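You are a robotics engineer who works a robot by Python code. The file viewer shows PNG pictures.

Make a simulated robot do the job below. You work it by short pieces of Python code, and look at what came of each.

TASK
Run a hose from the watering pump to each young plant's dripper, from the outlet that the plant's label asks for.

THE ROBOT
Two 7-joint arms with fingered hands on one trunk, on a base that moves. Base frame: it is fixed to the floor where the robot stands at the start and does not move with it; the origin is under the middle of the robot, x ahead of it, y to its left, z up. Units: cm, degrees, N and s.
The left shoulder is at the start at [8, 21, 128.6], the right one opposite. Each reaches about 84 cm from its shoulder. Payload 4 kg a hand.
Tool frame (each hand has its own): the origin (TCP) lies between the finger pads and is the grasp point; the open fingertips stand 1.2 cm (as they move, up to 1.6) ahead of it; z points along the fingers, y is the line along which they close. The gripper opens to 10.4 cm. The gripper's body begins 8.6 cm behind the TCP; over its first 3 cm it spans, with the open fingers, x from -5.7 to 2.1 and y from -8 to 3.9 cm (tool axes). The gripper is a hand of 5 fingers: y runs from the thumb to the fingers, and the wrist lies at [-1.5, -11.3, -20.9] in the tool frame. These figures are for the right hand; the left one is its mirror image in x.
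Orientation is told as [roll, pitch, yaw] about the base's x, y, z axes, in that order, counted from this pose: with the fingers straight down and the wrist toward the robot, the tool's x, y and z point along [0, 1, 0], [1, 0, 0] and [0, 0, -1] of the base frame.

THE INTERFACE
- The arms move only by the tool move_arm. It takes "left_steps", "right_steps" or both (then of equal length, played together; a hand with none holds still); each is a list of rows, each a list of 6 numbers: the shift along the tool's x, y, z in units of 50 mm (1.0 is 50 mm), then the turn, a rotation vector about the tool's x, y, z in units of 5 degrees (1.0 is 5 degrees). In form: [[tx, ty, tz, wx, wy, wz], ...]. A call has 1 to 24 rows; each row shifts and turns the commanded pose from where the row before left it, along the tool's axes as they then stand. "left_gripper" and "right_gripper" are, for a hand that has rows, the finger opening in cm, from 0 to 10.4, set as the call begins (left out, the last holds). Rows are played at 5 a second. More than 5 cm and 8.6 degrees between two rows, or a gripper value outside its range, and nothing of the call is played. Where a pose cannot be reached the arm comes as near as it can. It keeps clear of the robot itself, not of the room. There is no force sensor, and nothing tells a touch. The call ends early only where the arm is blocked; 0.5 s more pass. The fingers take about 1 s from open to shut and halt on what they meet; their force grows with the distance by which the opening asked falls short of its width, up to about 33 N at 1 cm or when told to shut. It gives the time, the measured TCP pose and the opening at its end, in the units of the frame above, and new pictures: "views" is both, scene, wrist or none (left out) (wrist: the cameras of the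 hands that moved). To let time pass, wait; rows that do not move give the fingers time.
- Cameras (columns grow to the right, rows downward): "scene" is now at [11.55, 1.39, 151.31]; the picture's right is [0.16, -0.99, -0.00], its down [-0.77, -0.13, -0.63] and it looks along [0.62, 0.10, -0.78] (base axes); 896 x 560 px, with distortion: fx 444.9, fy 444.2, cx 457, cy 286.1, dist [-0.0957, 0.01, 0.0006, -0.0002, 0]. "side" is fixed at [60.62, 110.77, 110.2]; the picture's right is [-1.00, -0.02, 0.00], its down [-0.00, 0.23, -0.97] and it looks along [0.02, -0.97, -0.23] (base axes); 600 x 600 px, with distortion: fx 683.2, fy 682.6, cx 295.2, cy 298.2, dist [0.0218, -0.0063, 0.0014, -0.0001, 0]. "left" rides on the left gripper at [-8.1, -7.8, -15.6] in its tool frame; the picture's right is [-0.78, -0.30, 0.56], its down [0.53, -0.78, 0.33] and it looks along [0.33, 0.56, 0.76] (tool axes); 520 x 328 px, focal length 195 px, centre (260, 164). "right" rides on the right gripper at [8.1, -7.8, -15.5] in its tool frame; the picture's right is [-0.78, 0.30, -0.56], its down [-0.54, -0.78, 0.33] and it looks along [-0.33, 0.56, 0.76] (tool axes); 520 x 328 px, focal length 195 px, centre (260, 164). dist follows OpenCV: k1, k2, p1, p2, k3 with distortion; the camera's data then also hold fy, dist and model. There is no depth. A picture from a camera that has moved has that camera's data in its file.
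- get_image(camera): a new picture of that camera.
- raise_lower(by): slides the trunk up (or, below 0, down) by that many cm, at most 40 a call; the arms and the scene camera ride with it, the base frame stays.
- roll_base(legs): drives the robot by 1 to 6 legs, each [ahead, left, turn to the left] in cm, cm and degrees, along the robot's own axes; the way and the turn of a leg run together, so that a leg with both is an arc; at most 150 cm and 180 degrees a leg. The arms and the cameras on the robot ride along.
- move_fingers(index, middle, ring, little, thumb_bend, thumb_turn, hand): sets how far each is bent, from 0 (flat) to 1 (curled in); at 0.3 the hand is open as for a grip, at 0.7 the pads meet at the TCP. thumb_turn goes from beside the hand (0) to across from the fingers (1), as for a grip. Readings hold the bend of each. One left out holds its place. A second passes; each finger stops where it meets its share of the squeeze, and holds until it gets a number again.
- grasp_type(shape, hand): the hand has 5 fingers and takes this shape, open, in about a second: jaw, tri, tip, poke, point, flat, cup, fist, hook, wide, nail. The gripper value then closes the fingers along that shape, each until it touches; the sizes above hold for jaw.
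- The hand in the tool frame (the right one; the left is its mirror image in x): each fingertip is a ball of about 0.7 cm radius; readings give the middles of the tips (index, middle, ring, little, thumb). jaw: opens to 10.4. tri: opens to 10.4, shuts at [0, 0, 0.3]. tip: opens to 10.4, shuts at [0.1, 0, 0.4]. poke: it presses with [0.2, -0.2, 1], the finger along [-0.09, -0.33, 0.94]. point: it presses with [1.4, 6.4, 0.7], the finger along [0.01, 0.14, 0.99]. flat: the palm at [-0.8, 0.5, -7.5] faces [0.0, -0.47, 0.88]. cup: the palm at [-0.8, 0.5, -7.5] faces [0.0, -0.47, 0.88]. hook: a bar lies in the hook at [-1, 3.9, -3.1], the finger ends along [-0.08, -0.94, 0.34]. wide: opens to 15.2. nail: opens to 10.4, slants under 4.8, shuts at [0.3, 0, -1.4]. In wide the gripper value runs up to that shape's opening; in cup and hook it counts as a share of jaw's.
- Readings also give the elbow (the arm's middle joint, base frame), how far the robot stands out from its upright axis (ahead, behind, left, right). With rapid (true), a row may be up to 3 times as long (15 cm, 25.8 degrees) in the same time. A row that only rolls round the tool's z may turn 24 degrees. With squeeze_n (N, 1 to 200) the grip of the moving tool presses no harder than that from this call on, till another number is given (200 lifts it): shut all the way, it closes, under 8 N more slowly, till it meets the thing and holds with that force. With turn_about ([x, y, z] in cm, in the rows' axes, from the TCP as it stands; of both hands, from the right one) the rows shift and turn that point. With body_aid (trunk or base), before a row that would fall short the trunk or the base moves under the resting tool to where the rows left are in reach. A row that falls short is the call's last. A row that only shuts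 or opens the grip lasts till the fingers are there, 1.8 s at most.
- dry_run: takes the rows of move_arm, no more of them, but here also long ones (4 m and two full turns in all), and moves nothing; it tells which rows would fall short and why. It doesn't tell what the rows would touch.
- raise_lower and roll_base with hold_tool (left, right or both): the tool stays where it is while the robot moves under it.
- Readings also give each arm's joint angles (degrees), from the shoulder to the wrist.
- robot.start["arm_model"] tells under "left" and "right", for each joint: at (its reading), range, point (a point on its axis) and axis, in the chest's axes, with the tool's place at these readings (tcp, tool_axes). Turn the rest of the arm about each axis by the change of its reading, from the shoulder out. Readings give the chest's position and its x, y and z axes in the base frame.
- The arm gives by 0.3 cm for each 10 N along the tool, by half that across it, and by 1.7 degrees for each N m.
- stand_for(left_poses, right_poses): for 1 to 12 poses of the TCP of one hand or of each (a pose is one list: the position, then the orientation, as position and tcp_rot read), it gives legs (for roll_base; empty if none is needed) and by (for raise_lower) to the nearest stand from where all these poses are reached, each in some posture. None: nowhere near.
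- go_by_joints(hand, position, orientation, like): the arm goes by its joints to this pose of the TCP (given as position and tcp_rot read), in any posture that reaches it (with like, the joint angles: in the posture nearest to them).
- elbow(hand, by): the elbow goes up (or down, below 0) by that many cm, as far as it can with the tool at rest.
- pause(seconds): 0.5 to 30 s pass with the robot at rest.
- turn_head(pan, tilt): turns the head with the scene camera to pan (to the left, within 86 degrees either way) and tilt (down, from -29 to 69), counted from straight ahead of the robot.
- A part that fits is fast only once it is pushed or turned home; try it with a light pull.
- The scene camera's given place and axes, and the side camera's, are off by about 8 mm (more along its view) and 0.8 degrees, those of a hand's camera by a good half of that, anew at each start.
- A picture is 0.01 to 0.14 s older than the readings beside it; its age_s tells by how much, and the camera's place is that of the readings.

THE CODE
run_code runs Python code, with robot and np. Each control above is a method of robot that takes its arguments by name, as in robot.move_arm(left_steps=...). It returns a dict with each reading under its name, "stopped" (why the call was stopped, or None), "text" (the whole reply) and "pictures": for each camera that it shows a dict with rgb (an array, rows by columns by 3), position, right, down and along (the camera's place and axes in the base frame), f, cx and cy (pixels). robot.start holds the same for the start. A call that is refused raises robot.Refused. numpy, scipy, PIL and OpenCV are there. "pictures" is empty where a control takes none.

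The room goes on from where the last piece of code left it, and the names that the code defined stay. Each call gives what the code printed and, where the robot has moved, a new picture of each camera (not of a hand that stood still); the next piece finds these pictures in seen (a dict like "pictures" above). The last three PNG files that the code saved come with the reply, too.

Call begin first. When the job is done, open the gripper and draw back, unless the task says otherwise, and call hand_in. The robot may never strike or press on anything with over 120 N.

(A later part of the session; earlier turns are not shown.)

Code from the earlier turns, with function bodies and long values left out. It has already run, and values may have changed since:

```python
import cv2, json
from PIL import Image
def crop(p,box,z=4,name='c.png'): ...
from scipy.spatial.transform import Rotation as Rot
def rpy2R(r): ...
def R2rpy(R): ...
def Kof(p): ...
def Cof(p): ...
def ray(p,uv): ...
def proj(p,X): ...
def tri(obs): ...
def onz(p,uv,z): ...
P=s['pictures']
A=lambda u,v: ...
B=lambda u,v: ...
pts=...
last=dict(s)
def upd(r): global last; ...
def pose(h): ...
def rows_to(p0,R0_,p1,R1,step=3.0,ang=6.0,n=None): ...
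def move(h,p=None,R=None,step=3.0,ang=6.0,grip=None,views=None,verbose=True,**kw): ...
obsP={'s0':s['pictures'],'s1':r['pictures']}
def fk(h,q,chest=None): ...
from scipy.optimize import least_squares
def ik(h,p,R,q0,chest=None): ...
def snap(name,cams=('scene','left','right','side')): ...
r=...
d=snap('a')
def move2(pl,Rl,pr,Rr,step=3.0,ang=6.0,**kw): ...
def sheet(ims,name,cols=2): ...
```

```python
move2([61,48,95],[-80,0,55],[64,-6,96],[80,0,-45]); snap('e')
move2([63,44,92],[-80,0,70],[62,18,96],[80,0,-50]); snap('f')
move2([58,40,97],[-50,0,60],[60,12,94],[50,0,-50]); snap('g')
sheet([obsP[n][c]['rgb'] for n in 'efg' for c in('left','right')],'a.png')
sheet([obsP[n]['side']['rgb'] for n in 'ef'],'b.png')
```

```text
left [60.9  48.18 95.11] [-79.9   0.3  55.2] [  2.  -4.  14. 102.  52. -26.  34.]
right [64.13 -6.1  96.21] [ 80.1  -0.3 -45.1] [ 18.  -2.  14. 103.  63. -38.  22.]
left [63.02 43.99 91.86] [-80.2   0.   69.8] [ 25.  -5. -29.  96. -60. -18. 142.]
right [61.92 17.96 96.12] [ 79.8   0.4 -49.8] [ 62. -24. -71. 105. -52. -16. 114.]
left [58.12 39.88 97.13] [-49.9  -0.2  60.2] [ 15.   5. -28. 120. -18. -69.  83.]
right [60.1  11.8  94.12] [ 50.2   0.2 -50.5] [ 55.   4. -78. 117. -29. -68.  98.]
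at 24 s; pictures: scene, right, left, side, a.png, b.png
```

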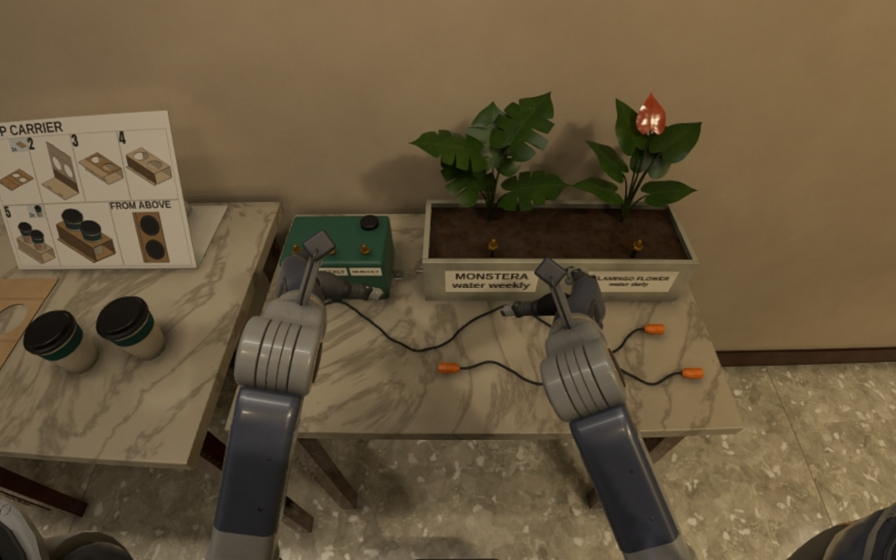

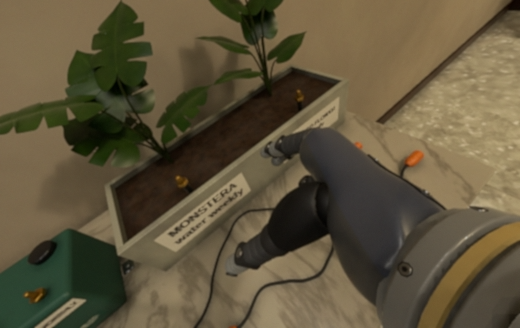

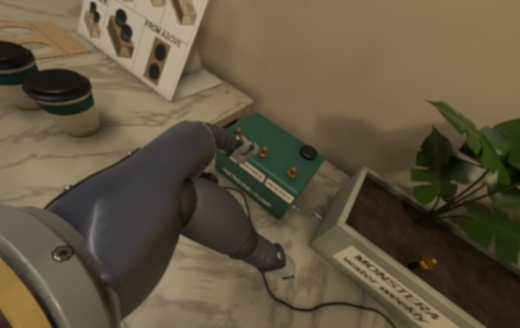

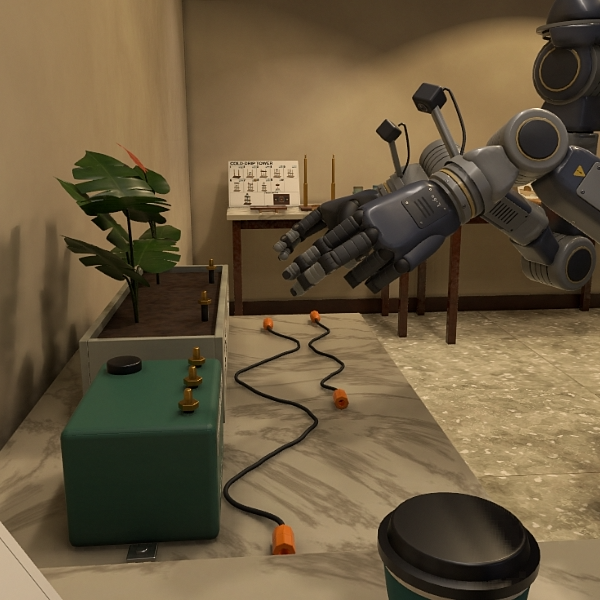

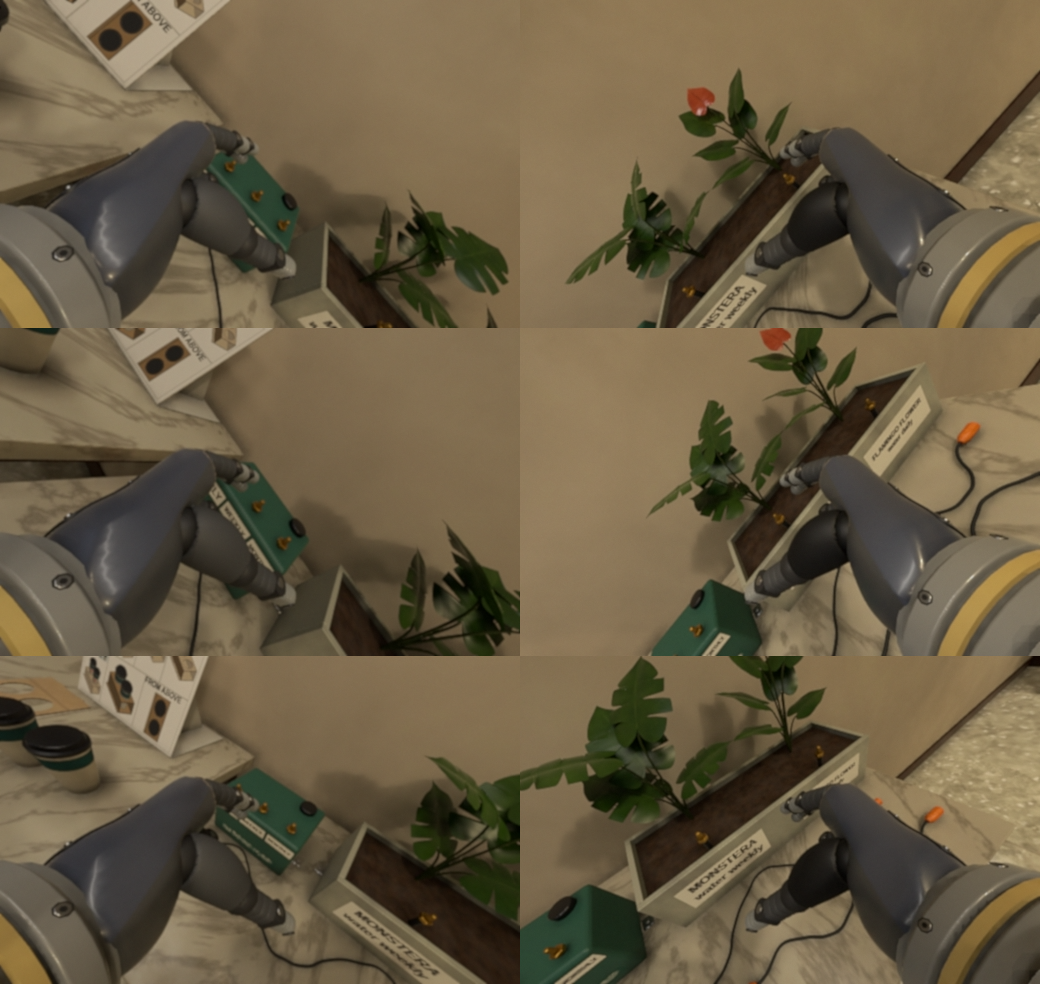

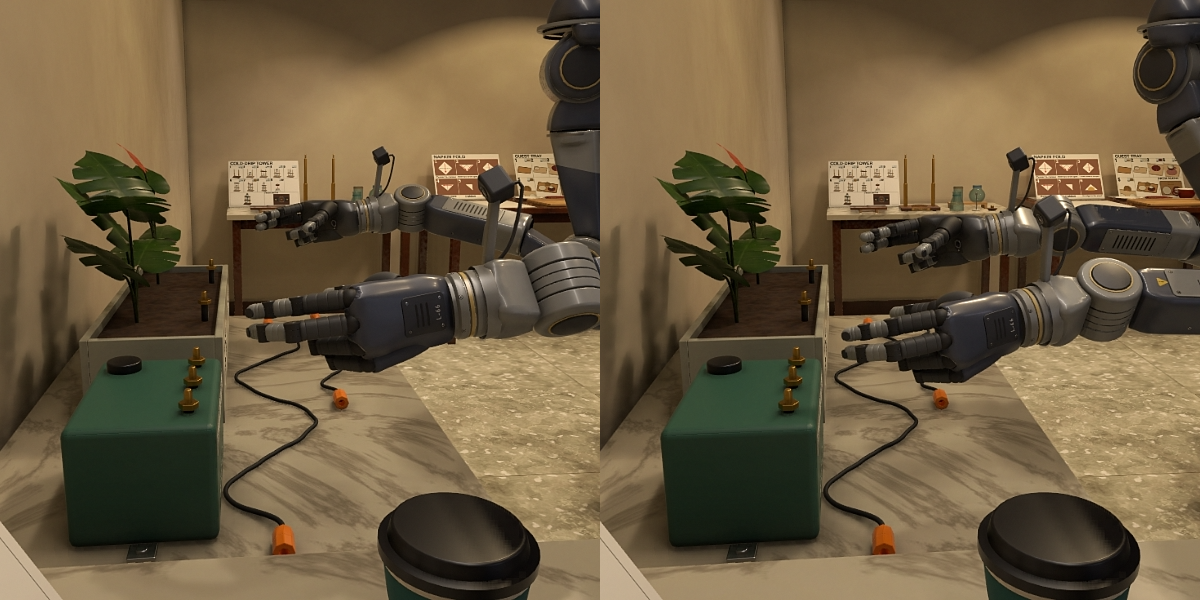

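```python
print(last['left_elbow'],last['right_elbow'])
from scipy import ndimage as ndi
def masks(rgb):
    f=rgb.astype(float)+1;r,g,b=f[...,0],f[...,1],f[...,2]
    orange=(r>90)&(g/r<0.58)&(b/r<0.33)
    brass=(r>45)&(g/r>0.55)&(g/r<0.9)&(b/g<0.5)
    return orange,brass
def blobs(m,amin=6):
    l,n=ndi.label(m,np.ones((3,3)));out=[]
    for i in range(1,n+1):
        yy,xx=np.nonzero(l==i)
        if len(xx)>=amin: out.append((xx.mean(),yy.mean(),len(xx)))
    return np.array(out).reshape(-1,3)
F0={k:tri([(P['scene'],a),(P['side'],b)])[0] for k,(a,b) in pts.items()}
F0['L1']=np.array([62.6,56,76])
for k in('daily','weekly','monthly','mon','fla'):F0[k]=F0[k]-[0,0,1]
tiles=[];lab=[]
for n in 'abcdefg':
    for c in('left','right'):
        p=obsP[n][c];o,b=masks(p['rgb']);im=p['rgb'].copy();im[o]=[255,0,255];im[b]=[0,255,255]
        for k,X in F0.items():
            if (X-p['position'])@p['along']>3:
                u=proj(p,X)
                if 0<u[0]<520 and 0<u[1]<328: cv2.drawMarker(im,tuple(np.round(u).astype(int).tolist()),(255,255,255),cv2.MARKER_CROSS,6)
        tiles.append(im)
sheet(tiles[:8],'a.png');sheet(tiles[8:],'b.png')
p=obsP['a']['scene'];o,b=masks(p['rgb']);im=p['rgb'].copy();im[o]=[255,0,255];im[b]=[0,255,255]
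p=obsP['a']['side'];o,b=masks(p['rgb']);im2=p['rgb'].copy();im2[o]=[255,0,255];im2[b]=[0,255,255]
sheet([im,im2],'c.png')
```

```text
[14.28, 41.86, 90.64] [17.73, -3.7, 90.63]
at 24 s; pictures: a.png, b.png, c.png
```

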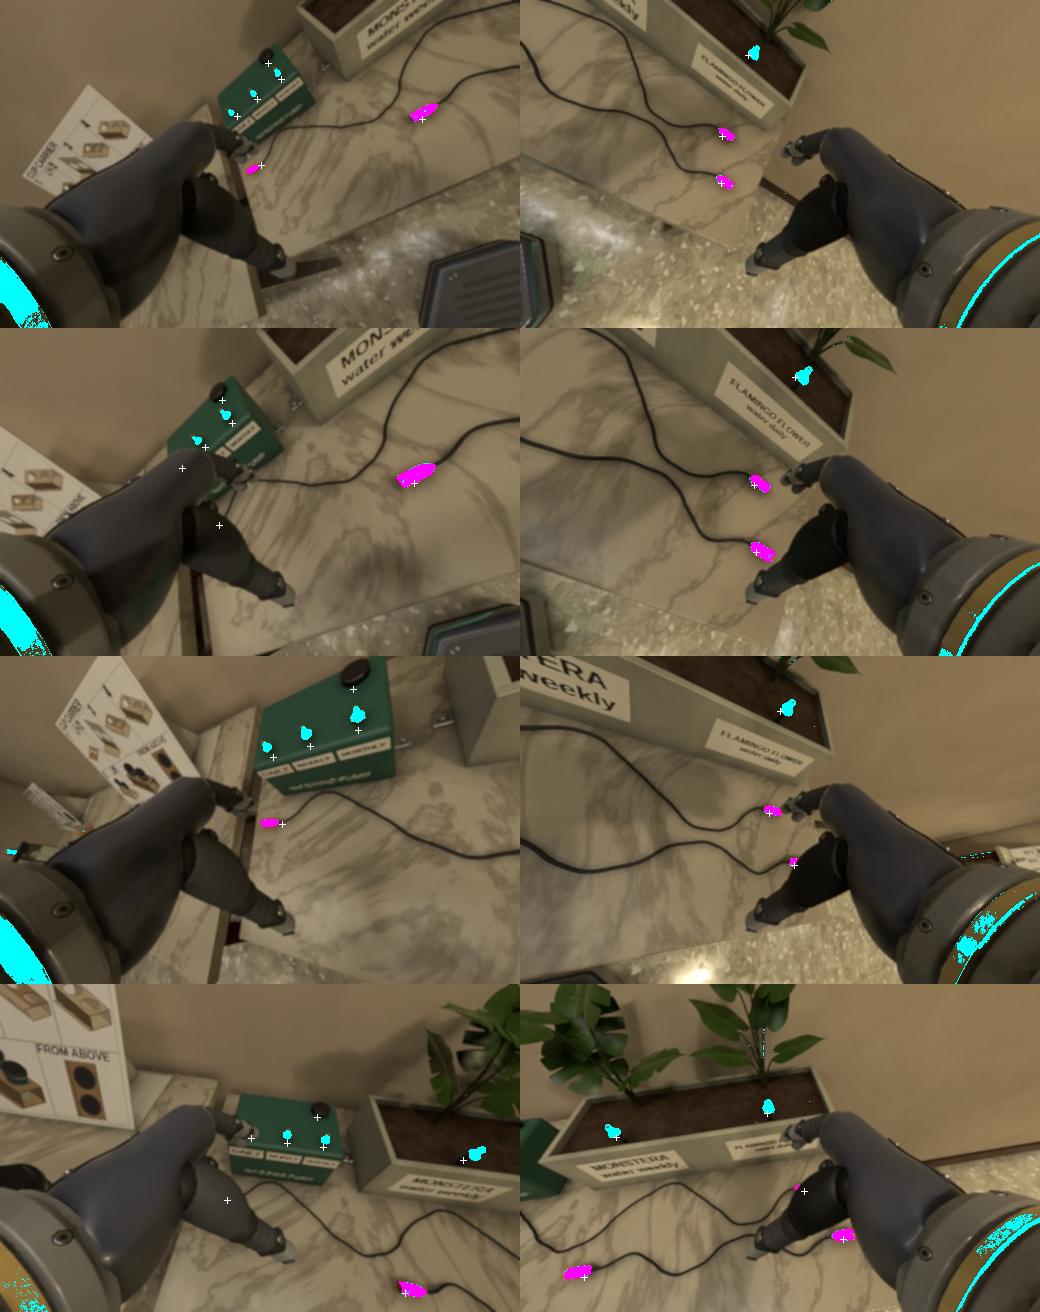

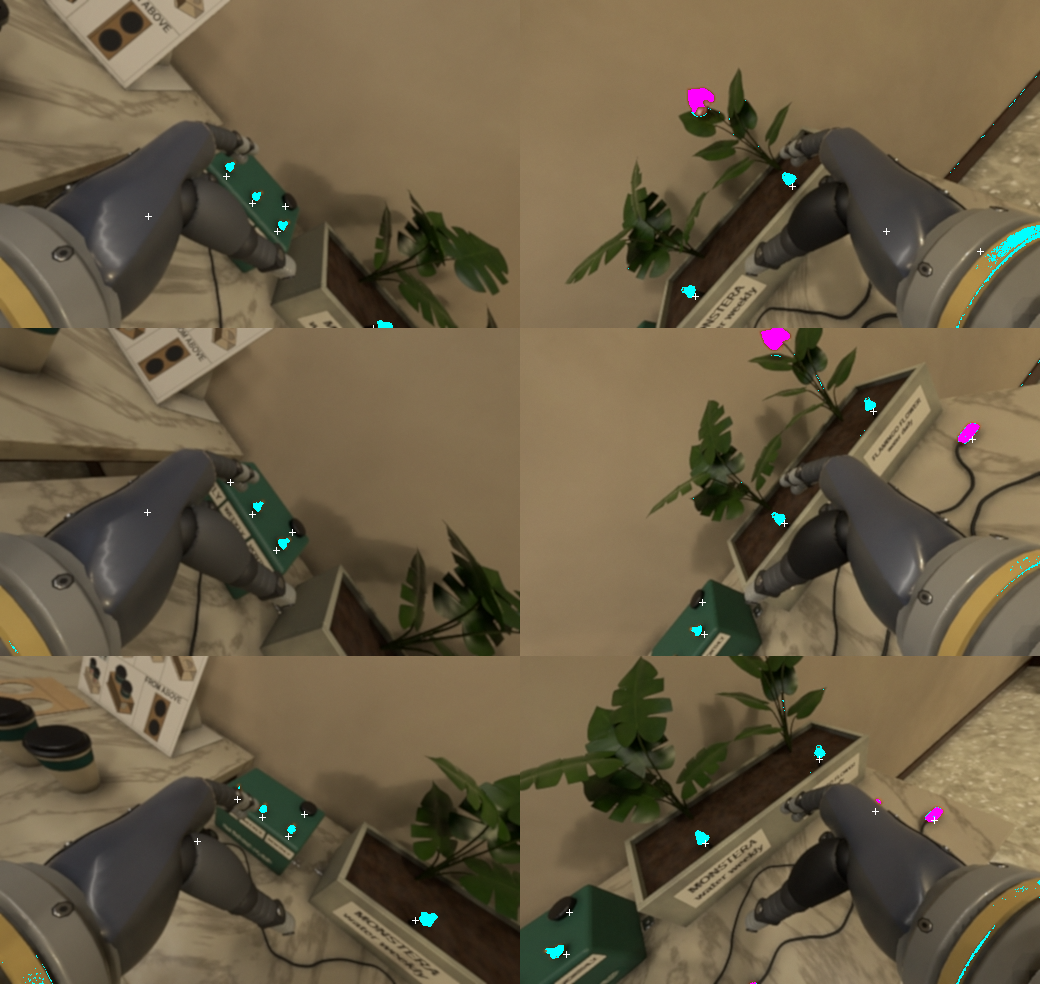

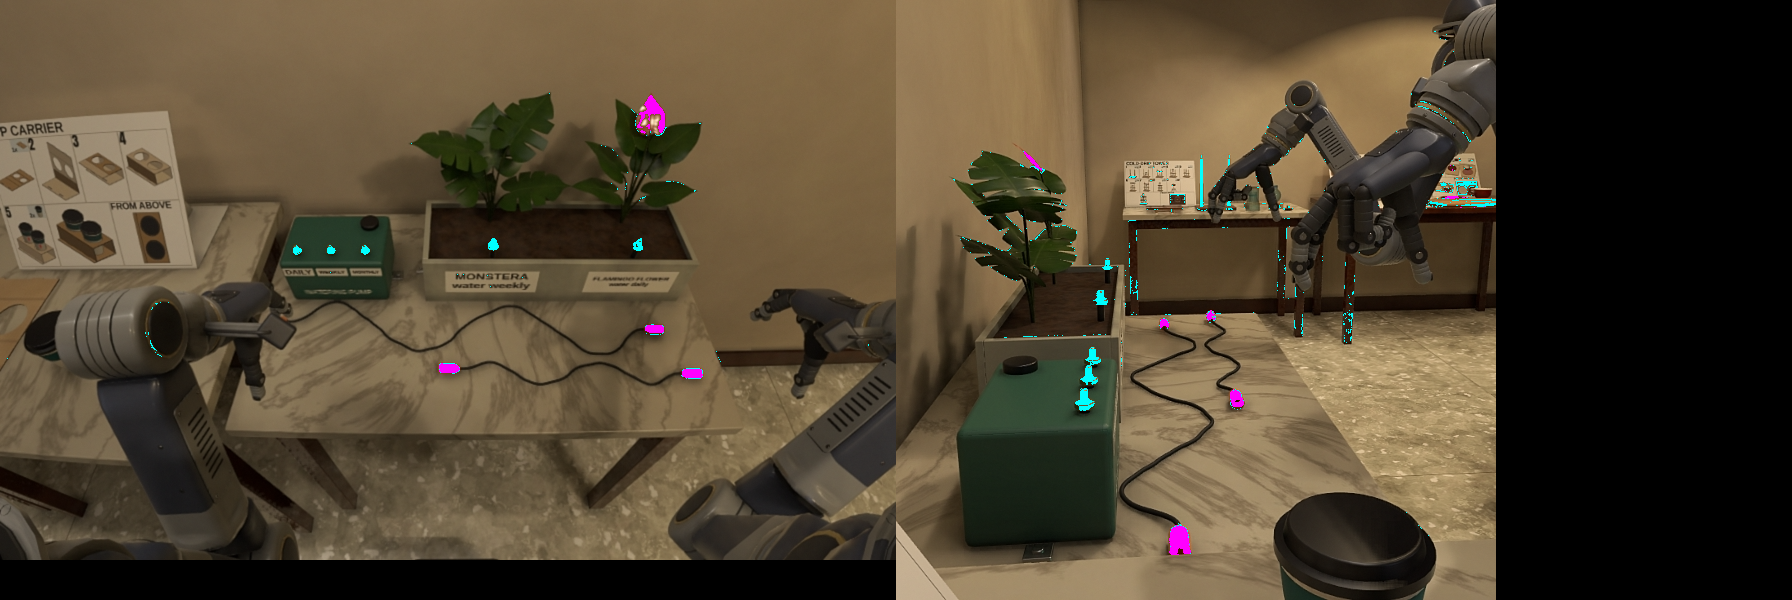

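```python
NIP=['daily','weekly','monthly','mon','fla'];CON=['S1','S2','L1','L2']
CAL={c:np.zeros(6) for c in('scene','side','left','right')}
def fix(p,c,cal=None):
    x=(CAL if cal is None else cal)[c];C=Cof(p);q=dict(p)
    q['position']=np.array(p['position'])+C@x[:3];C2=C@Rot.from_rotvec(np.radians(x[3:6])).as_matrix()
    q['right'],q['down'],q['along']=C2.T;return q
skip={('c','right','S2'),('d','right','L2'),('d','right','S2'),('g','right','L2'),('g','right','S1'),('e','left','mon'),('a','side','L1'),('g','left','daily'),('d','left','daily'),('f','left','daily'),('a','scene','L1')}
OB=[]
views=[(n,c) for n in 'abcdefg' for c in('left','right')]+[('a','scene'),('d','scene'),('s2','scene'),('a','side')]
for n,c in views:
    p=obsP[n][c];o,b=masks(p['rgb']);o=ndi.binary_fill_holes(o);bo=blobs(o,20);bb=blobs(ndi.binary_opening(b,np.ones((2,2))),18)
    for k in NIP+CON:
        X=F0[k]
        if (n,c,k) in skip or (X-p['position'])@p['along']<3: continue
        u=proj(p,X);L=bb if k in NIP else bo
        if len(L)==0: continue
        dd=np.linalg.norm(L[:,:2]-u,axis=1);i=dd.argmin()
        if dd[i]<(17 if c!='side' else 14) and 5<L[i,1]<p['rgb'].shape[0]-8: OB.append((n,c,k,L[i,:2]))
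# side camera nipples by order
OB=[o for o in OB if not(o[1]=='side' and o[2] in NIP)]
bb=blobs(ndi.binary_opening(masks(obsP['a']['side']['rgb'])[1],np.ones((2,2))),18)
for k,u in zip(NIP,[(188,401),(193,377),(196,357),(204,298),(211,264)]):
    i=np.linalg.norm(bb[:,:2]-u,axis=1).argmin();OB.append(('a','side',k,bb[i,:2]))
def BA(OB,F,cal):
    ks=sorted({o[2] for o in OB});cs=list(cal)
    def un(x): return {c:x[6*i:6*i+6] for i,c in enumerate(cs)},{k:x[24+3*i:27+3*i] for i,k in enumerate(ks)}
    def f(x):
        ca,FF=un(x);res=[];cache={}
        for n,c,k,u in OB:
            if (n,c) not in cache: cache[n,c]=fix(obsP[n][c],c,ca)
            res.append((proj(cache[n,c],FF[k])-u)/0.5)
        for c in cs: res.append(ca[c]/(0.8 if c in('scene','side') else 0.45))
        return np.concatenate(res)
    x0=np.concatenate([cal[c] for c in cs]+[F[k] for k in ks])
    o=least_squares(f,x0,loss='soft_l1',f_scale=2.0);ca,FF=un(o.x)
    return ca,FF,o.fun[:2*len(OB)].reshape(-1,2)*.5
ca,FF,res=BA(OB,F0,CAL)
print(ca);print(FF);print(len(OB),np.sqrt((res**2).mean()))
for o,e in zip(OB,res):
    if np.linalg.norm(e)>0.9: print(o,e)
```

```text
{'scene': array([ 0.3 , -0.94, -1.92,  0.84,  0.13,  0.22]), 'side': array([ 0.39,  0.16,  0.44,  0.22,  0.11, -0.11]), 'left': array([ 0.04,  0.33,  0.78,  0.03, -0.16,  0.02]), 'right': array([ 0.11, -0.12, -0.17, -0.13,  0.24, -0.14])}
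{'L1': array([62.09, 58.37, 76.82]), 'L2': array([ 67.2 , -12.21,  77.11]), 'S1': array([55.63, 25.06, 76.84]), 'S2': array([ 58.43, -17.52,  77.16]), 'daily': array([70.5 , 54.09, 87.76]), 'fla': array([76.8 , -6.84, 88.92]), 'mon': array([74.15, 19.02, 88.88]), 'monthly': array([71.9 , 41.8 , 87.54]), 'weekly': array([70.89, 47.82, 87.96])}
76 0.99068396219995
('a', 'right', 'S2', array([204.58, 181.53])) [-0.39  0.82]
('c', 'left', 'monthly', array([357.1 ,  58.64])) [0.22 1.07]
('c', 'left', 'L1', array([269.24, 166.39])) [0.69 0.76]
('c', 'right', 'L2', array([252.31, 154.26])) [ 1.08 -0.15]
('d', 'left', 'monthly', array([325.19, 155.26])) [-0.72 -0.58]
('g', 'left', 'mon', array([427.35, 262.46])) [0.89 0.36]
('s2', 'scene', 'L1', array([292.16, 343.44])) [-2.61 -0.76]
('a', 'side', 'weekly', array([194.37, 367.54])) [0.33 6.99]
('a', 'side', 'monthly', array([194.37, 367.54])) [ 0.09 -8.36]
at 24 s; pictures: none, as the robot has not moved
```

```python
OB=[o for o in OB if not((o[1]=='side' and o[2] in('weekly','monthly')) or o[:3]==('s2','scene','L1'))]
CAL,FF,res=BA(OB,FF,ca);print(np.sqrt((res**2).mean()))
def projv(p,X):
    Xc=(X-p['position'])@Cof(p);z=np.where(Xc[...,2]>1,Xc[...,2],np.nan);x=Xc[...,0]/z;y=Xc[...,1]/z
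    d=p.get('dist',None)
    if d is not None:
        r2=x*x+y*y;k=1+d[0]*r2+d[1]*r2**2+d[4]*r2**3
        x,y=x*k+2*d[2]*x*y+d[3]*(r2+2*x*x),y*k+d[2]*(r2+2*y*y)+2*d[3]*x*y
    return np.stack([p['f']*x+p['cx'],p.get('fy',p['f'])*y+p['cy']],-1)
def warp(p,X,gray=True):
    uv=np.nan_to_num(projv(p,X),nan=-100).astype(np.float32)
    im=cv2.cvtColor(p['rgb'],cv2.COLOR_RGB2GRAY).astype(np.float32) if gray else p['rgb']
    return cv2.remap(im,uv[...,0],uv[...,1],cv2.INTER_CUBIC,borderValue=0)
def grid(O,e1,e2,n1,n2,res): 
    a,b=np.meshgrid(np.arange(n1)*res,np.arange(n2)*res); return O+a[...,None]*e1+b[...,None]*e2
G=grid(np.array([90,70,76.]),np.array([0,-1,0.]),np.array([-1,0,0.]),500,270,.2)
sheet([warp(fix(obsP[n][c],c),G,False) for n,c in[('a','scene'),('a','side'),('a','left'),('b','left'),('c','left'),('d','left'),('a','right'),('b','right'),('c','right'),('d','right')]],'a.png',3)
# label corners
def Z(n,c,box,z): crop(obsP[n][c],box,z,'t.png'); return np.array(Image.open('t.png'))
print(CAL,FF)
```

```text
0.3475086065986041
{'scene': array([ 0.03, -1.11, -1.87,  0.71,  0.3 ,  0.23]), 'side': array([ 0.27,  0.07,  0.4 ,  0.2 ,  0.2 , -0.26]), 'left': array([ 0.05,  0.33,  0.75,  0.01, -0.18,  0.03]), 'right': array([ 0.09, -0.12, -0.26, -0.18,  0.23, -0.13])} {'L1': array([62.24, 58.59, 76.61]), 'L2': array([ 67.14, -12.18,  77.14]), 'S1': array([55.58, 25.09, 76.92]), 'S2': array([ 58.36, -17.49,  77.21]), 'daily': array([70.5 , 54.07, 87.77]), 'fla': array([76.77, -6.81, 88.94]), 'mon': array([74.1 , 19.06, 88.92]), 'monthly': array([71.7 , 41.74, 87.72]), 'weekly': array([71.08, 47.89, 87.74])}
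at 24 s; pictures: a.png
```

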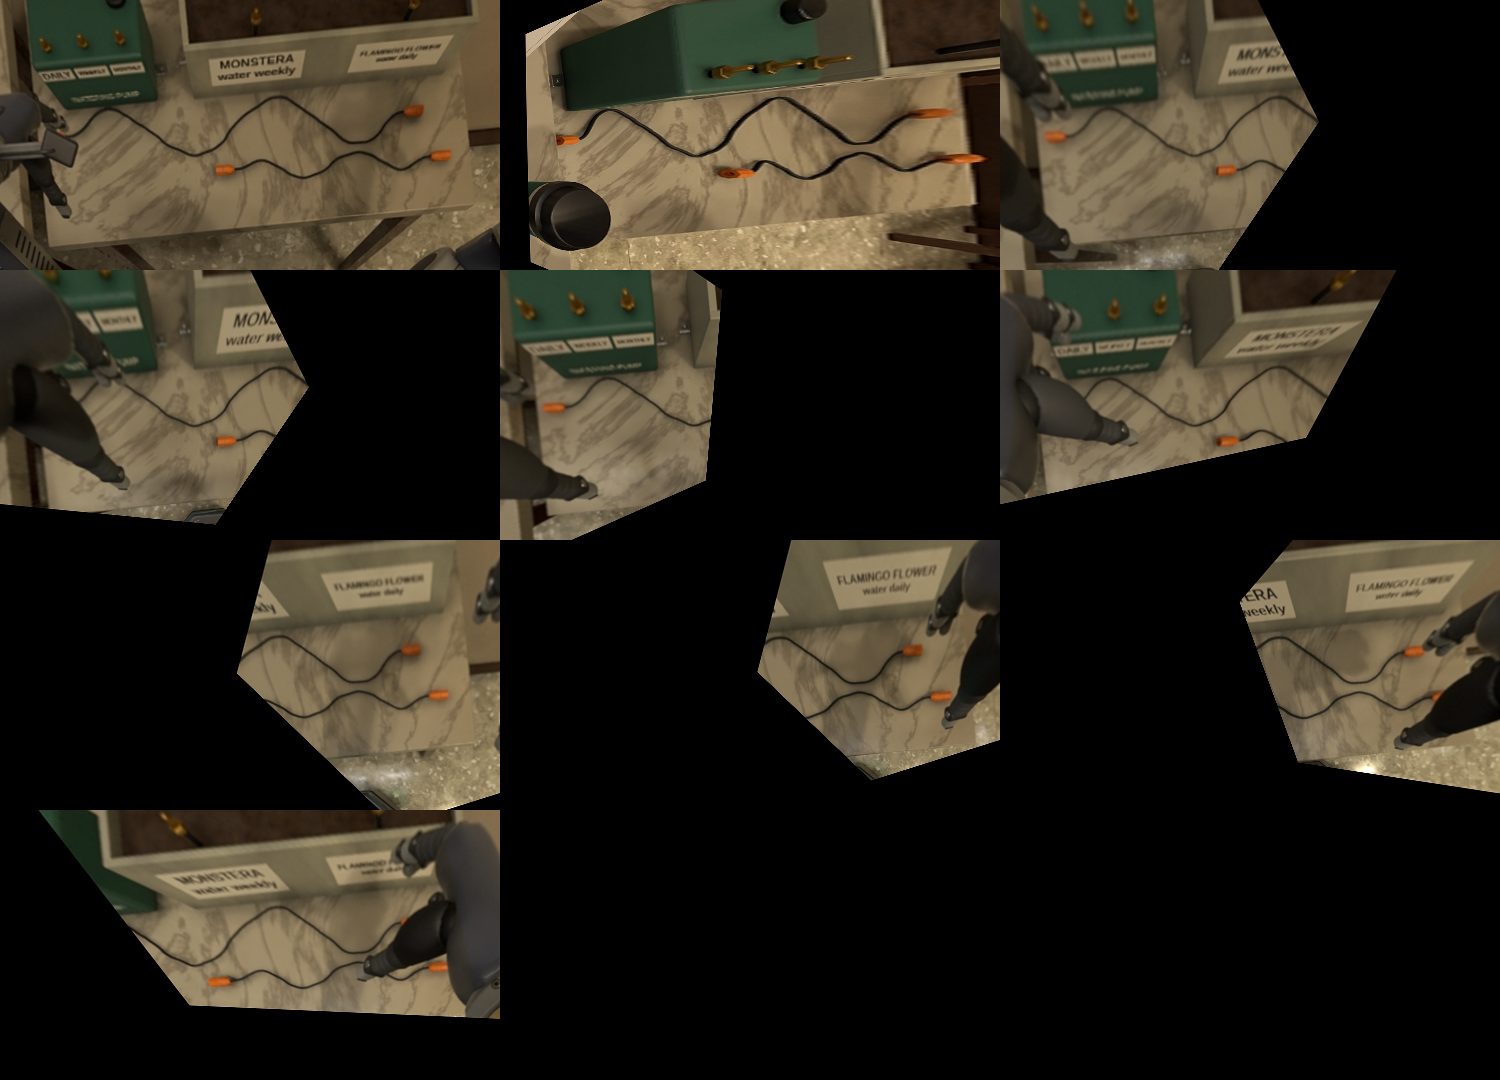

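```python
th=np.radians(5.9);EX=np.array([np.cos(th),np.sin(th),0]);EY=np.array([-np.sin(th),np.cos(th),0]);EZ=np.array([0,0,1.])
allv=[(n,c) for n in 'abcdefg' for c in('left','right')]+[('a','scene'),('d','scene'),('s2','scene'),('a','side')]
def hp(a): return cv2.GaussianBlur(a,(0,0),1.2)-cv2.GaussianBlur(a,(0,0),8)
def ties(cent,e1,e2,hw,table,views=allv,ref=('d','scene')):
    out=[];PP={v:fix(obsP[v[0]][v[1]],v[1]) for v in views};m=6;n=int(hw/.1)
    for C in cent:
        Gp=grid(C-(n+m)*.1*(e1+e2),e1,e2,2*(n+m)+1,2*(n+m)+1,.1);W={}
        for v,p in PP.items():
            uv=projv(p,Gp[[0,0,-1,-1],[0,-1,0,-1]]);H,Wd=p['rgb'].shape[:2]
            if not(np.all(uv>2) and np.all(uv[:,0]<Wd-3) and np.all(uv[:,1]<H-3)):continue
            J=np.array([uv[1]-uv[0],uv[2]-uv[0]])/(2*(n+m)*.1);sv=np.linalg.svd(J)[1][1]
            w=warp(p,Gp)
            if sv<2.2 or (table and w[m:-m,m:-m].min()<0.5*np.median(w)):continue
            W[v]=(hp(w),sv)
        if len(W)<2:continue
        rv=max(W,key=lambda v:W[v][1]);T=W[rv][0][m:-m,m:-m];ob=[(rv,projv(PP[rv],C))]
        for v in W:
            if v==rv:continue
            sc=cv2.matchTemplate(W[v][0],T,cv2.TM_CCOEFF_NORMED);i,j=np.unravel_index(sc.argmax(),sc.shape)
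            if sc[i,j]<0.8 or min(i,j)<1 or max(i,j)>2*m-1:continue
            g=np.array([sc[i,j+1]-sc[i,j-1],sc[i+1,j]-sc[i-1,j]])/2;hxy=(sc[i+1,j+1]+sc[i-1,j-1]-sc[i+1,j-1]-sc[i-1,j+1])/4
            Hs=np.array([[sc[i,j+1]+sc[i,j-1]-2*sc[i,j],hxy],[hxy,sc[i+1,j]+sc[i-1,j]-2*sc[i,j]]])
            if np.linalg.eigvalsh(Hs).max()>-0.012:continue
            dd=-np.linalg.solve(Hs,g)
            ob.append((v,projv(PP[v],C+.1*((j-m+dd[0])*e1+(i-m+dd[1])*e2))))
        if len(ob)>=2: out.append((C,ob))
    return out
cent=[np.array([0,0,76.])+a*EX+b*EY for a in np.arange(48,72,3) for b in np.arange(-26,54,3)]
TT=ties(cent,EX,EY,1.8,True);print(len(TT),sum(len(t[1]) for t in TT))
# planter front plane
pa=fix(obsP['a']['scene'],'scene');pd_=fix(obsP['d']['right'],'right')
print(tri([(pa,(445,271.5)),(pd_,(57,181))]),FF['mon']@EX,FF['fla']@EX,FF['daily']@EX,FF['monthly']@EX)
ims=[]
for v in [('a','scene'),('d','right'),('g','right'),('d','left'),('c','left')]:
    ims.append(warp(fix(obsP[v[0]][v[1]],v[1]),grid(72.8*EX+56*EY+90*EZ,-EY,-EZ,800,150,.1),False))
sheet(ims,'a.png',1)
```

```text
68 343
(array([70.91, 27.27, 84.43]), array([0.02, 0.02])) 75.663527616181 75.66076042810735 75.68536793153079 75.61357971600266
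at 24 s; pictures: a.png
```

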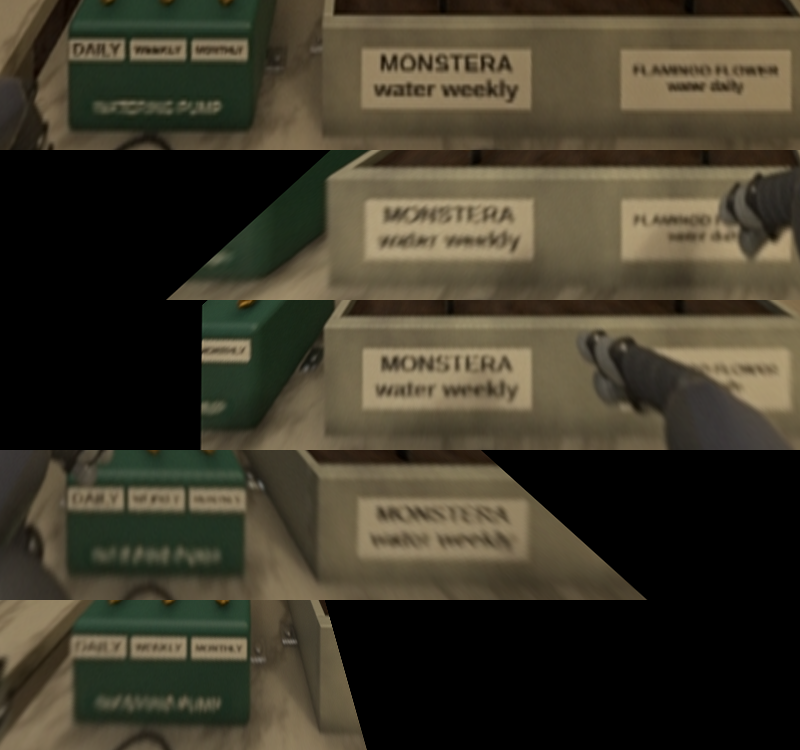

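```python
cent=[73.25*EX+b*EY+z*EZ for b in [19.6,15,11,7,3.2,-6,-10,-14,-18,-22.8] for z in (84,80.2)]+[73.25*EX+b*EY+85*EZ for b in (46,43,40,37,34,31.5)]
TF=ties(cent,EY,EZ,1.8,False,views=allv[:-1]);print(len(TF),sum(len(t[1]) for t in TF))
from scipy.sparse import lil_matrix
def BA2(cal,jit=True):
    cs=list(cal);names=list(FF)
    Xs=[FF[k] for k in names]+[t[0] for t in TT]+[t[0] for t in TF];nT=len(TT);k0=len(names)
    ob=[((n,c),names.index(k),u,0.6) for n,c,k,u in OB]
    for i,t in enumerate(TT+TF): ob+=[(v,k0+i,u,0.3) for v,u in t[1]]
    vs=sorted({o[0] for o in ob});grp={v:[j for j,o in enumerate(ob) if o[0]==v] for v in vs}
    pi=np.array([o[1] for o in ob]);U=np.array([o[2] for o in ob]);sg=np.array([o[3] for o in ob])
    nv=len(vs);o1=25+6*nv
    def f(x):
        ca={c:x[6*i:6*i+6] for i,c in enumerate(cs)};X=x[o1:].reshape(-1,3);R_=np.zeros((len(ob),2));J=x[25:o1].reshape(-1,6)
        for a,v in enumerate(vs):
            R_[grp[v]]=projv(fix(obsP[v[0]][v[1]],v[1],{v[1]:ca[v[1]]+J[a]}),X[pi[grp[v]]])-U[grp[v]]
        return np.r_[(R_/sg[:,None]).ravel(),(X[k0:k0+nT,2]-x[24])/0.03,np.concatenate([ca[c]/(0.9 if c in('scene','side') else 0.45) for c in cs]),(J/[.03,.03,.03,.05,.05,.05]).ravel()]
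    x0=np.r_[np.concatenate([cal[c] for c in cs]),76.,np.zeros(6*nv),np.ravel(Xs)]
    o=least_squares(f,x0,loss='soft_l1',f_scale=1.5,max_nfev=25)
    x=o.x;X=x[o1:].reshape(-1,3);rr=o.fun[:2*len(ob)].reshape(-1,2)*sg[:,None]
    print('rms',np.sqrt((rr**2).mean()),np.median(np.abs(rr)),'table',x[24],'jit',np.abs(x[25:o1].reshape(-1,6)).max(0))
    cov=np.linalg.inv(o.jac.T@o.jac);print('sd',np.sqrt(np.diag(cov)[:25]))
    return {c:x[6*i:6*i+6] for i,c in enumerate(cs)},{k:X[i] for i,k in enumerate(names)},x[24],X[k0+nT:]
import time;t0=time.time()
CAL2,FF2,ZT,XF=BA2(CAL);print(time.time()-t0);print(CAL2)
for k in FF2:print(k,FF2[k],FF2[k]@EX,FF2[k]@EY)
print(XF@EX)
```

```text
15 108
rms 0.16306606019846717 0.05800934303864125 table 75.97961049404196 jit [0.04 0.06 0.04 0.21 0.07 0.04]
sd [0.15 0.15 0.06 0.11 0.09 0.05 0.15 0.13 0.14 0.09 0.1  0.1  0.06 0.05 0.06 0.07 0.08 0.06 0.05 0.05 0.05 0.06 0.06 0.05 0.06]
11.98217511177063
{'scene': array([ 0.23, -0.9 , -1.92,  0.89,  0.2 ,  0.16]), 'side': array([ 0.71, -0.11,  0.28,  0.14, -0.06,  0.21]), 'left': array([ 0.02,  0.27,  0.59, -0.07, -0.08, -0.15]), 'right': array([ 0.31, -0.16, -0.32, -0.09, -0.15, -0.05])}
L1 [61.96 58.29 76.98] 67.62252087591142 51.61592813886991
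L2 [ 67.22 -12.12  77.19] 65.62090634109788 -18.968763921562207
S1 [55.58 24.99 77.06] 57.84958263282262 19.14093713588345
S2 [ 58.44 -17.47  77.22] 56.33684210650676 -23.382636105752145
daily [70.41 54.   87.89] 75.58519504999883 46.47846064987797
fla [76.8  -6.82 89.05] 75.69025354383393 -14.677014655521832
mon [74.08 19.   89.07] 75.64334092991646 11.27977814896874
monthly [71.61 41.69 87.87] 75.51984765043419 34.11048911556608
weekly [71.01 47.85 87.84] 75.55105755729947 40.30047104581004
[73.03 73.05 73.04 73.03 73.03 73.   72.98 72.98 72.97 72.98 72.97 72.99 72.99 72.98 73.13]
at 24 s; pictures: none, as the robot has not moved
```

```python
CAL=CAL2;FF=FF2
def cam(n,c): return fix(obsP[n][c],c)
def ortho(p,C,up=EZ,hw=3.0,res=0.015,ticks=True):
    v=C-p['position'];v/=np.linalg.norm(v);e2=-(up-(up@v)*v);e2/=np.linalg.norm(e2);e1=np.cross(e2,v);n=int(2*hw/res)
    im=warp(p,grid(C-hw*(e1+e2),e1,e2,n,n,res),False).copy()
    if ticks:
        for k in range(-int(hw),int(hw)+1):
            a=int((hw+k)/res);cv2.line(im,(a,0),(a,10 if k else 25),(255,255,255));cv2.line(im,(0,a),(10 if k else 25,a),(255,255,255))
    return im
sheet([ortho(cam('b','left'),FF['S1'],EX),ortho(cam('a','scene'),FF['S1'],EX),ortho(cam('a','side'),FF['S1']),ortho(cam('a','side'),FF['L1']),ortho(cam('a','side'),FF['daily']),ortho(cam('a','side'),FF['mon']),ortho(cam('c','left'),FF['monthly']),ortho(cam('b','right'),FF['fla']),ortho(cam('b','right'),FF['S2'],EX)],'a.png',3)
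```

```text
at 24 s; pictures: a.png
```

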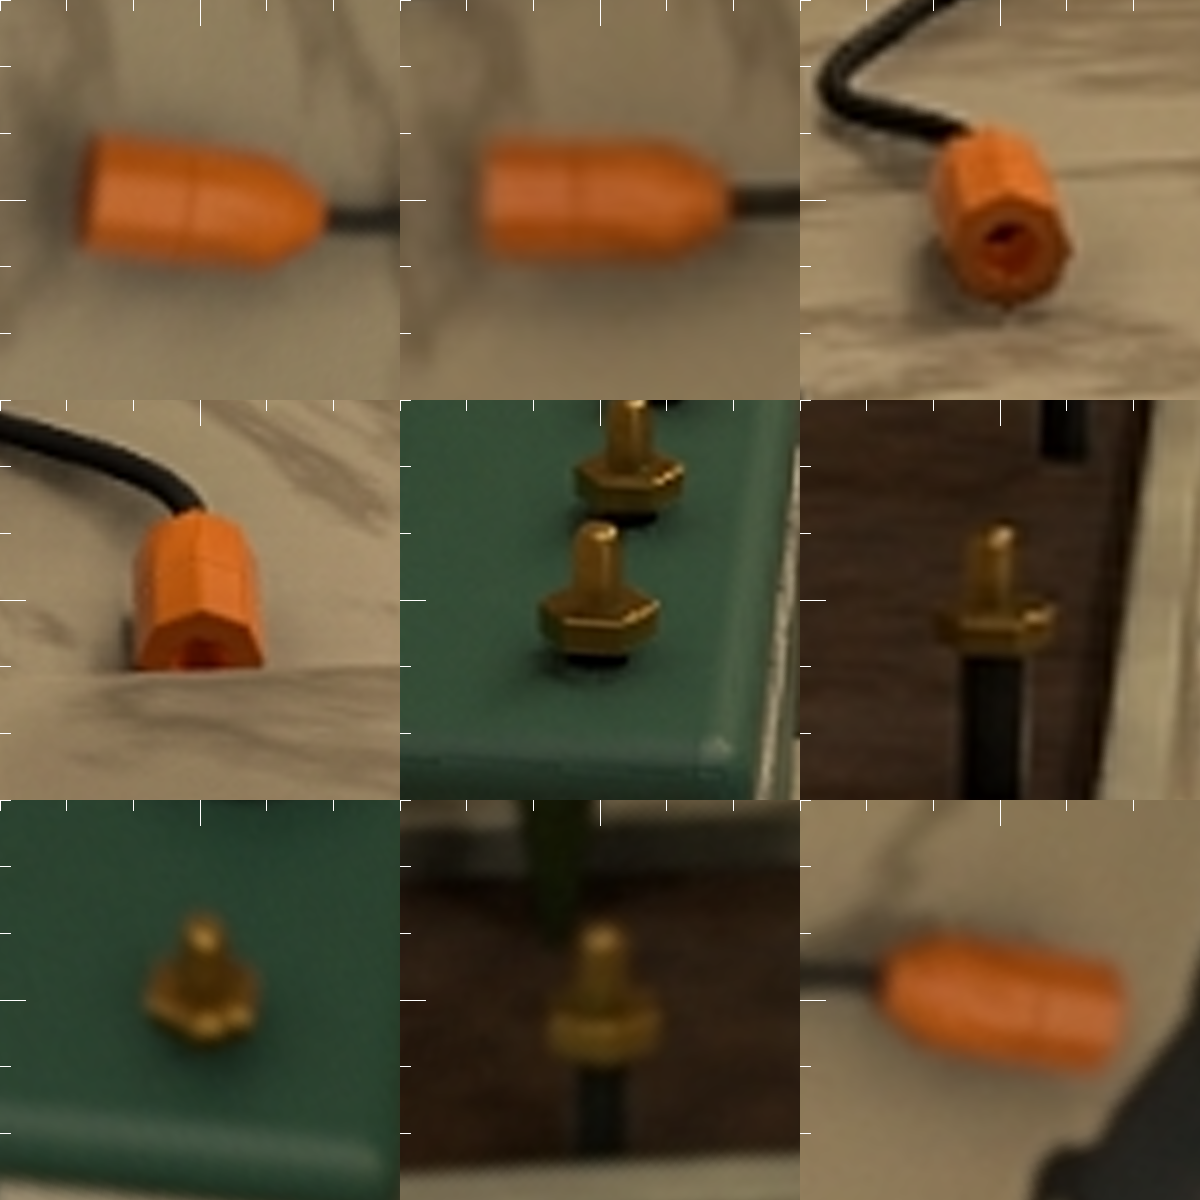

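```python
move2([56,30,88],[0,0,6],[56,-12,92],[0,0,6])
def grip(h,g,n=1,**kw):
    r=upd(robot.move_arm(**{h+'_steps':[[0]*6]*n,h+'_gripper':g},**kw));print('gap',last[h+'_finger_gap'],'tips',np.array(last[h+'_fingertips'])[[0,1,4]].tolist(),last[h+'_bend']);return r
ims=[]
for g in(5,3.5,1.9):
    grip('left',g,3);d=snap('t%g'%g,('side','left'))
    ims.append(ortho(cam('t%g'%g,'side'),pose('left')[0]+[0,0,4],hw=8,res=0.035))
for g in(5,3.5,1.9): ims.append(ortho(cam('t%g'%g,'left'),pose('left')[0],EX,hw=8,res=0.035))
sheet(ims,'a.png',3)
```

```text
left [55.98 30.02 88.02] [ 0.2 -0.2  5.9] [  7.  22. -39. 103.  -6. -89.  32.]
right [ 55.93 -11.91  91.83] [-0.1 -0.2  6.2] [ 81.  33. -60. 111.  37. -86.  -4.]
gap 4.93 tips [[-0.94, 3.26, 0.35], [0.97, 3.2, 0.36], [-0.01, -3.33, 0.26]] [0.51, 0.51, 0.95, 0.96, 0.52, 1.0]
gap 3.47 tips [[-0.93, 2.49, 0.36], [0.92, 2.49, 0.36], [0.03, -2.48, 0.24]] [0.56, 0.56, 0.95, 0.96, 0.56, 1.0]
gap 1.84 tips [[-0.82, 1.61, 0.37], [0.89, 1.68, 0.46], [-0.02, -1.73, 0.3]] [0.63, 0.63, 0.95, 0.96, 0.63, 1.0]
at 33 s; pictures: scene, right, left, side, a.png
```

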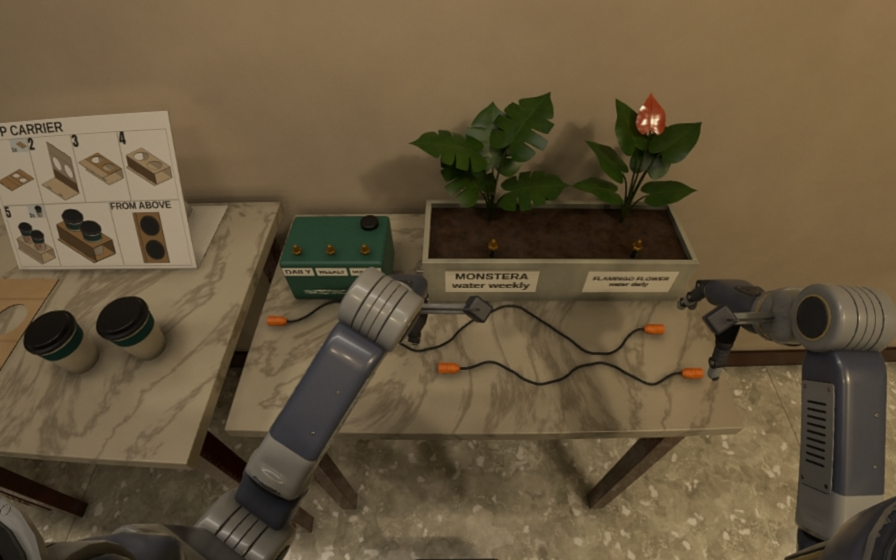

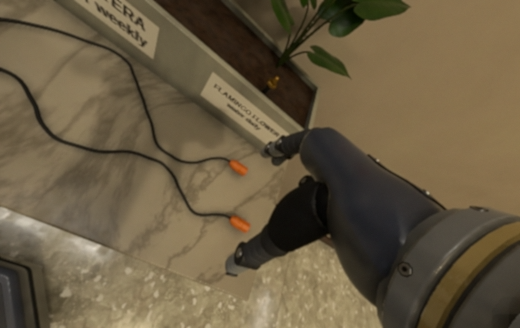

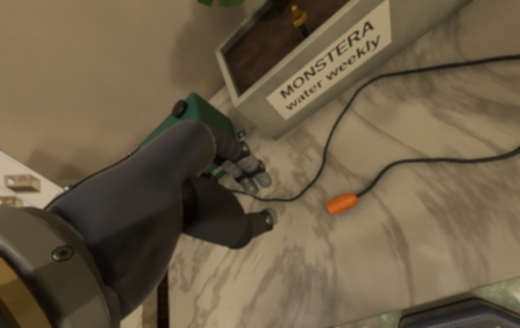

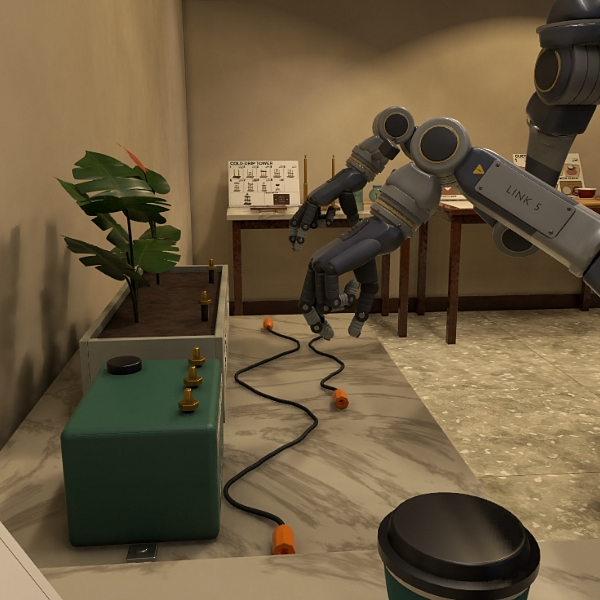

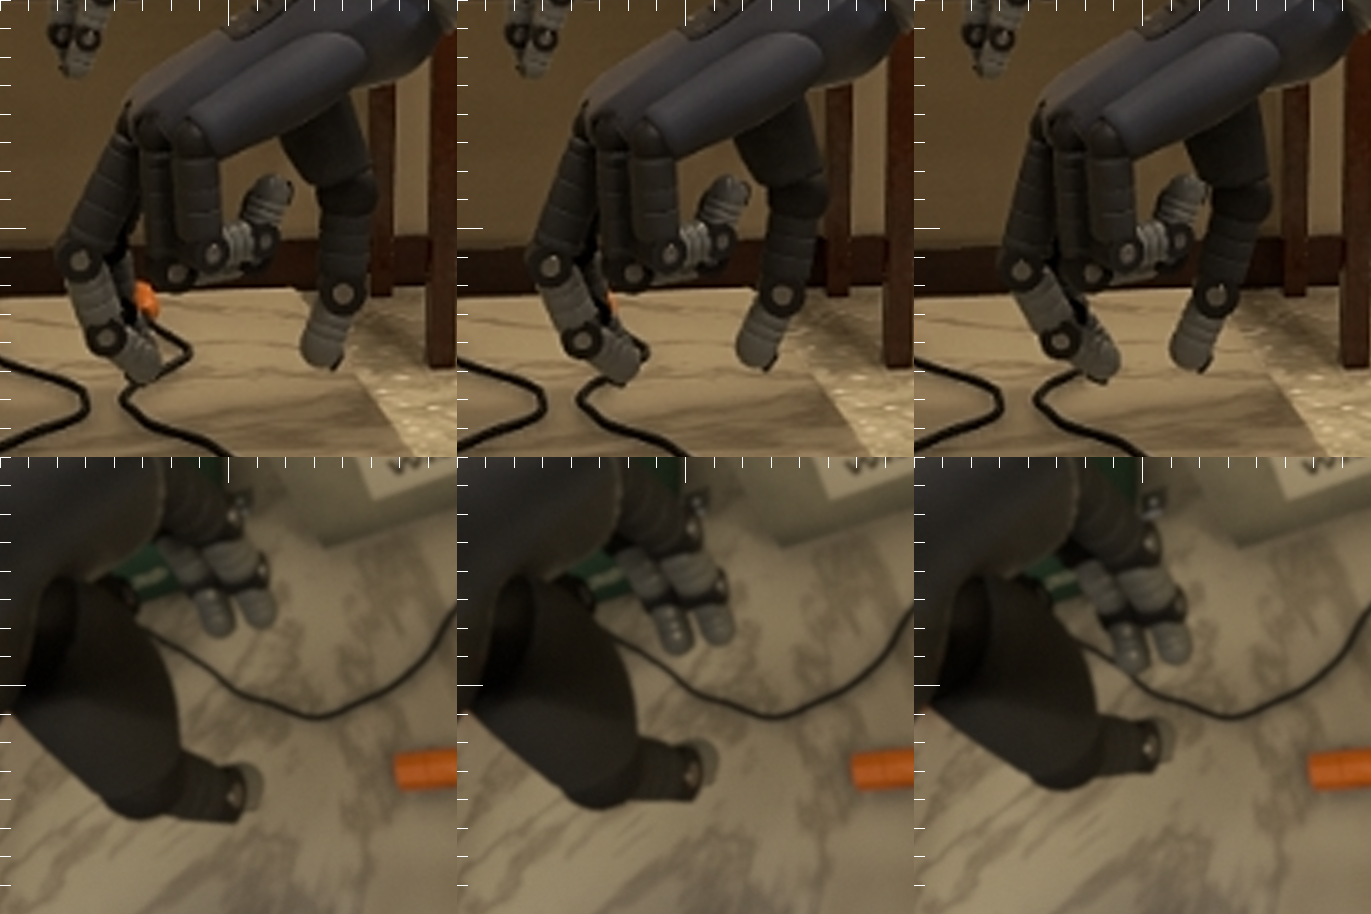

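```python
ims=[ortho(cam('f','side'),obsP['f']['L'][0]+[-3,0,0],hw=7,res=0.025),ortho(cam('t1.9','side'),obsP['t1.9']['L'][0]+[0,0,3],hw=7,res=0.025)]
def mark(n,c,im,C,pts,hw,res,up=EZ):
    p=cam(n,c);v=C-p['position'];dist=np.linalg.norm(v);v=v/dist;e2=-(up-(up@v)*v);e2/=np.linalg.norm(e2);e1=np.cross(e2,v)
    for X,rad in pts:
        w=X-p['position'];k=dist/(w@v);w=w*k+p['position']-C
        cv2.circle(im,(int((w@e1+hw)/res),int((w@e2+hw)/res)),int(rad*k/res),(0,255,0),1)
for im,n,off in zip(ims,('f','t1.9'),([-3,0,0],[0,0,3])):
    p,R=obsP[n]['L'];pts_=[(p+R@t,.7) for t in obsP[n]['tips']['left']]+[(p+R@np.array(t),.8) for t in([2.7,1.5,-2.6],[4.0,0.4,-3.7])]
    mark(n,'side',im,p+off,pts_,7,.025)
sheet(ims,'a.png')
sd=cam('a','side');sc=cam('g','scene')
print('cup lid',tri([(sd,(458,527)),(sc,(124,317))]))
print('planter corner',tri([(sd,(222,337)),(sc,(423,259))]))
print('pump corner',tri([(sd,(218,424)),(cam('a','scene'),(281,262))]))
print('nb table corner',tri([(cam('d','left'),(222,95)),(sc,(281,203))]),onz(sc,(187,464),80),onz(sc,(281,203),80))
print('table left edge',onz(sc,(226,430),76),onz(sc,(262,315),76))
```

```text
cup lid (array([51.75, 76.75, 89.68]), array([0.01, 0.01]))
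planter corner (array([70.51, 31.07, 87.27]), array([0.32, 0.32]))
pump corner (array([67.74, 56.38, 86.94]), array([0.28, 0.28]))
nb table corner (array([87.34, 64.68, 83.75]), array([0.16, 0.16])) [33.5  61.42 80.  ] [91.31 67.22 80.  ]
table left edge [40.62 59.82 76.  ] [63.5  62.17 76.  ]
at 33 s; pictures: a.png
```

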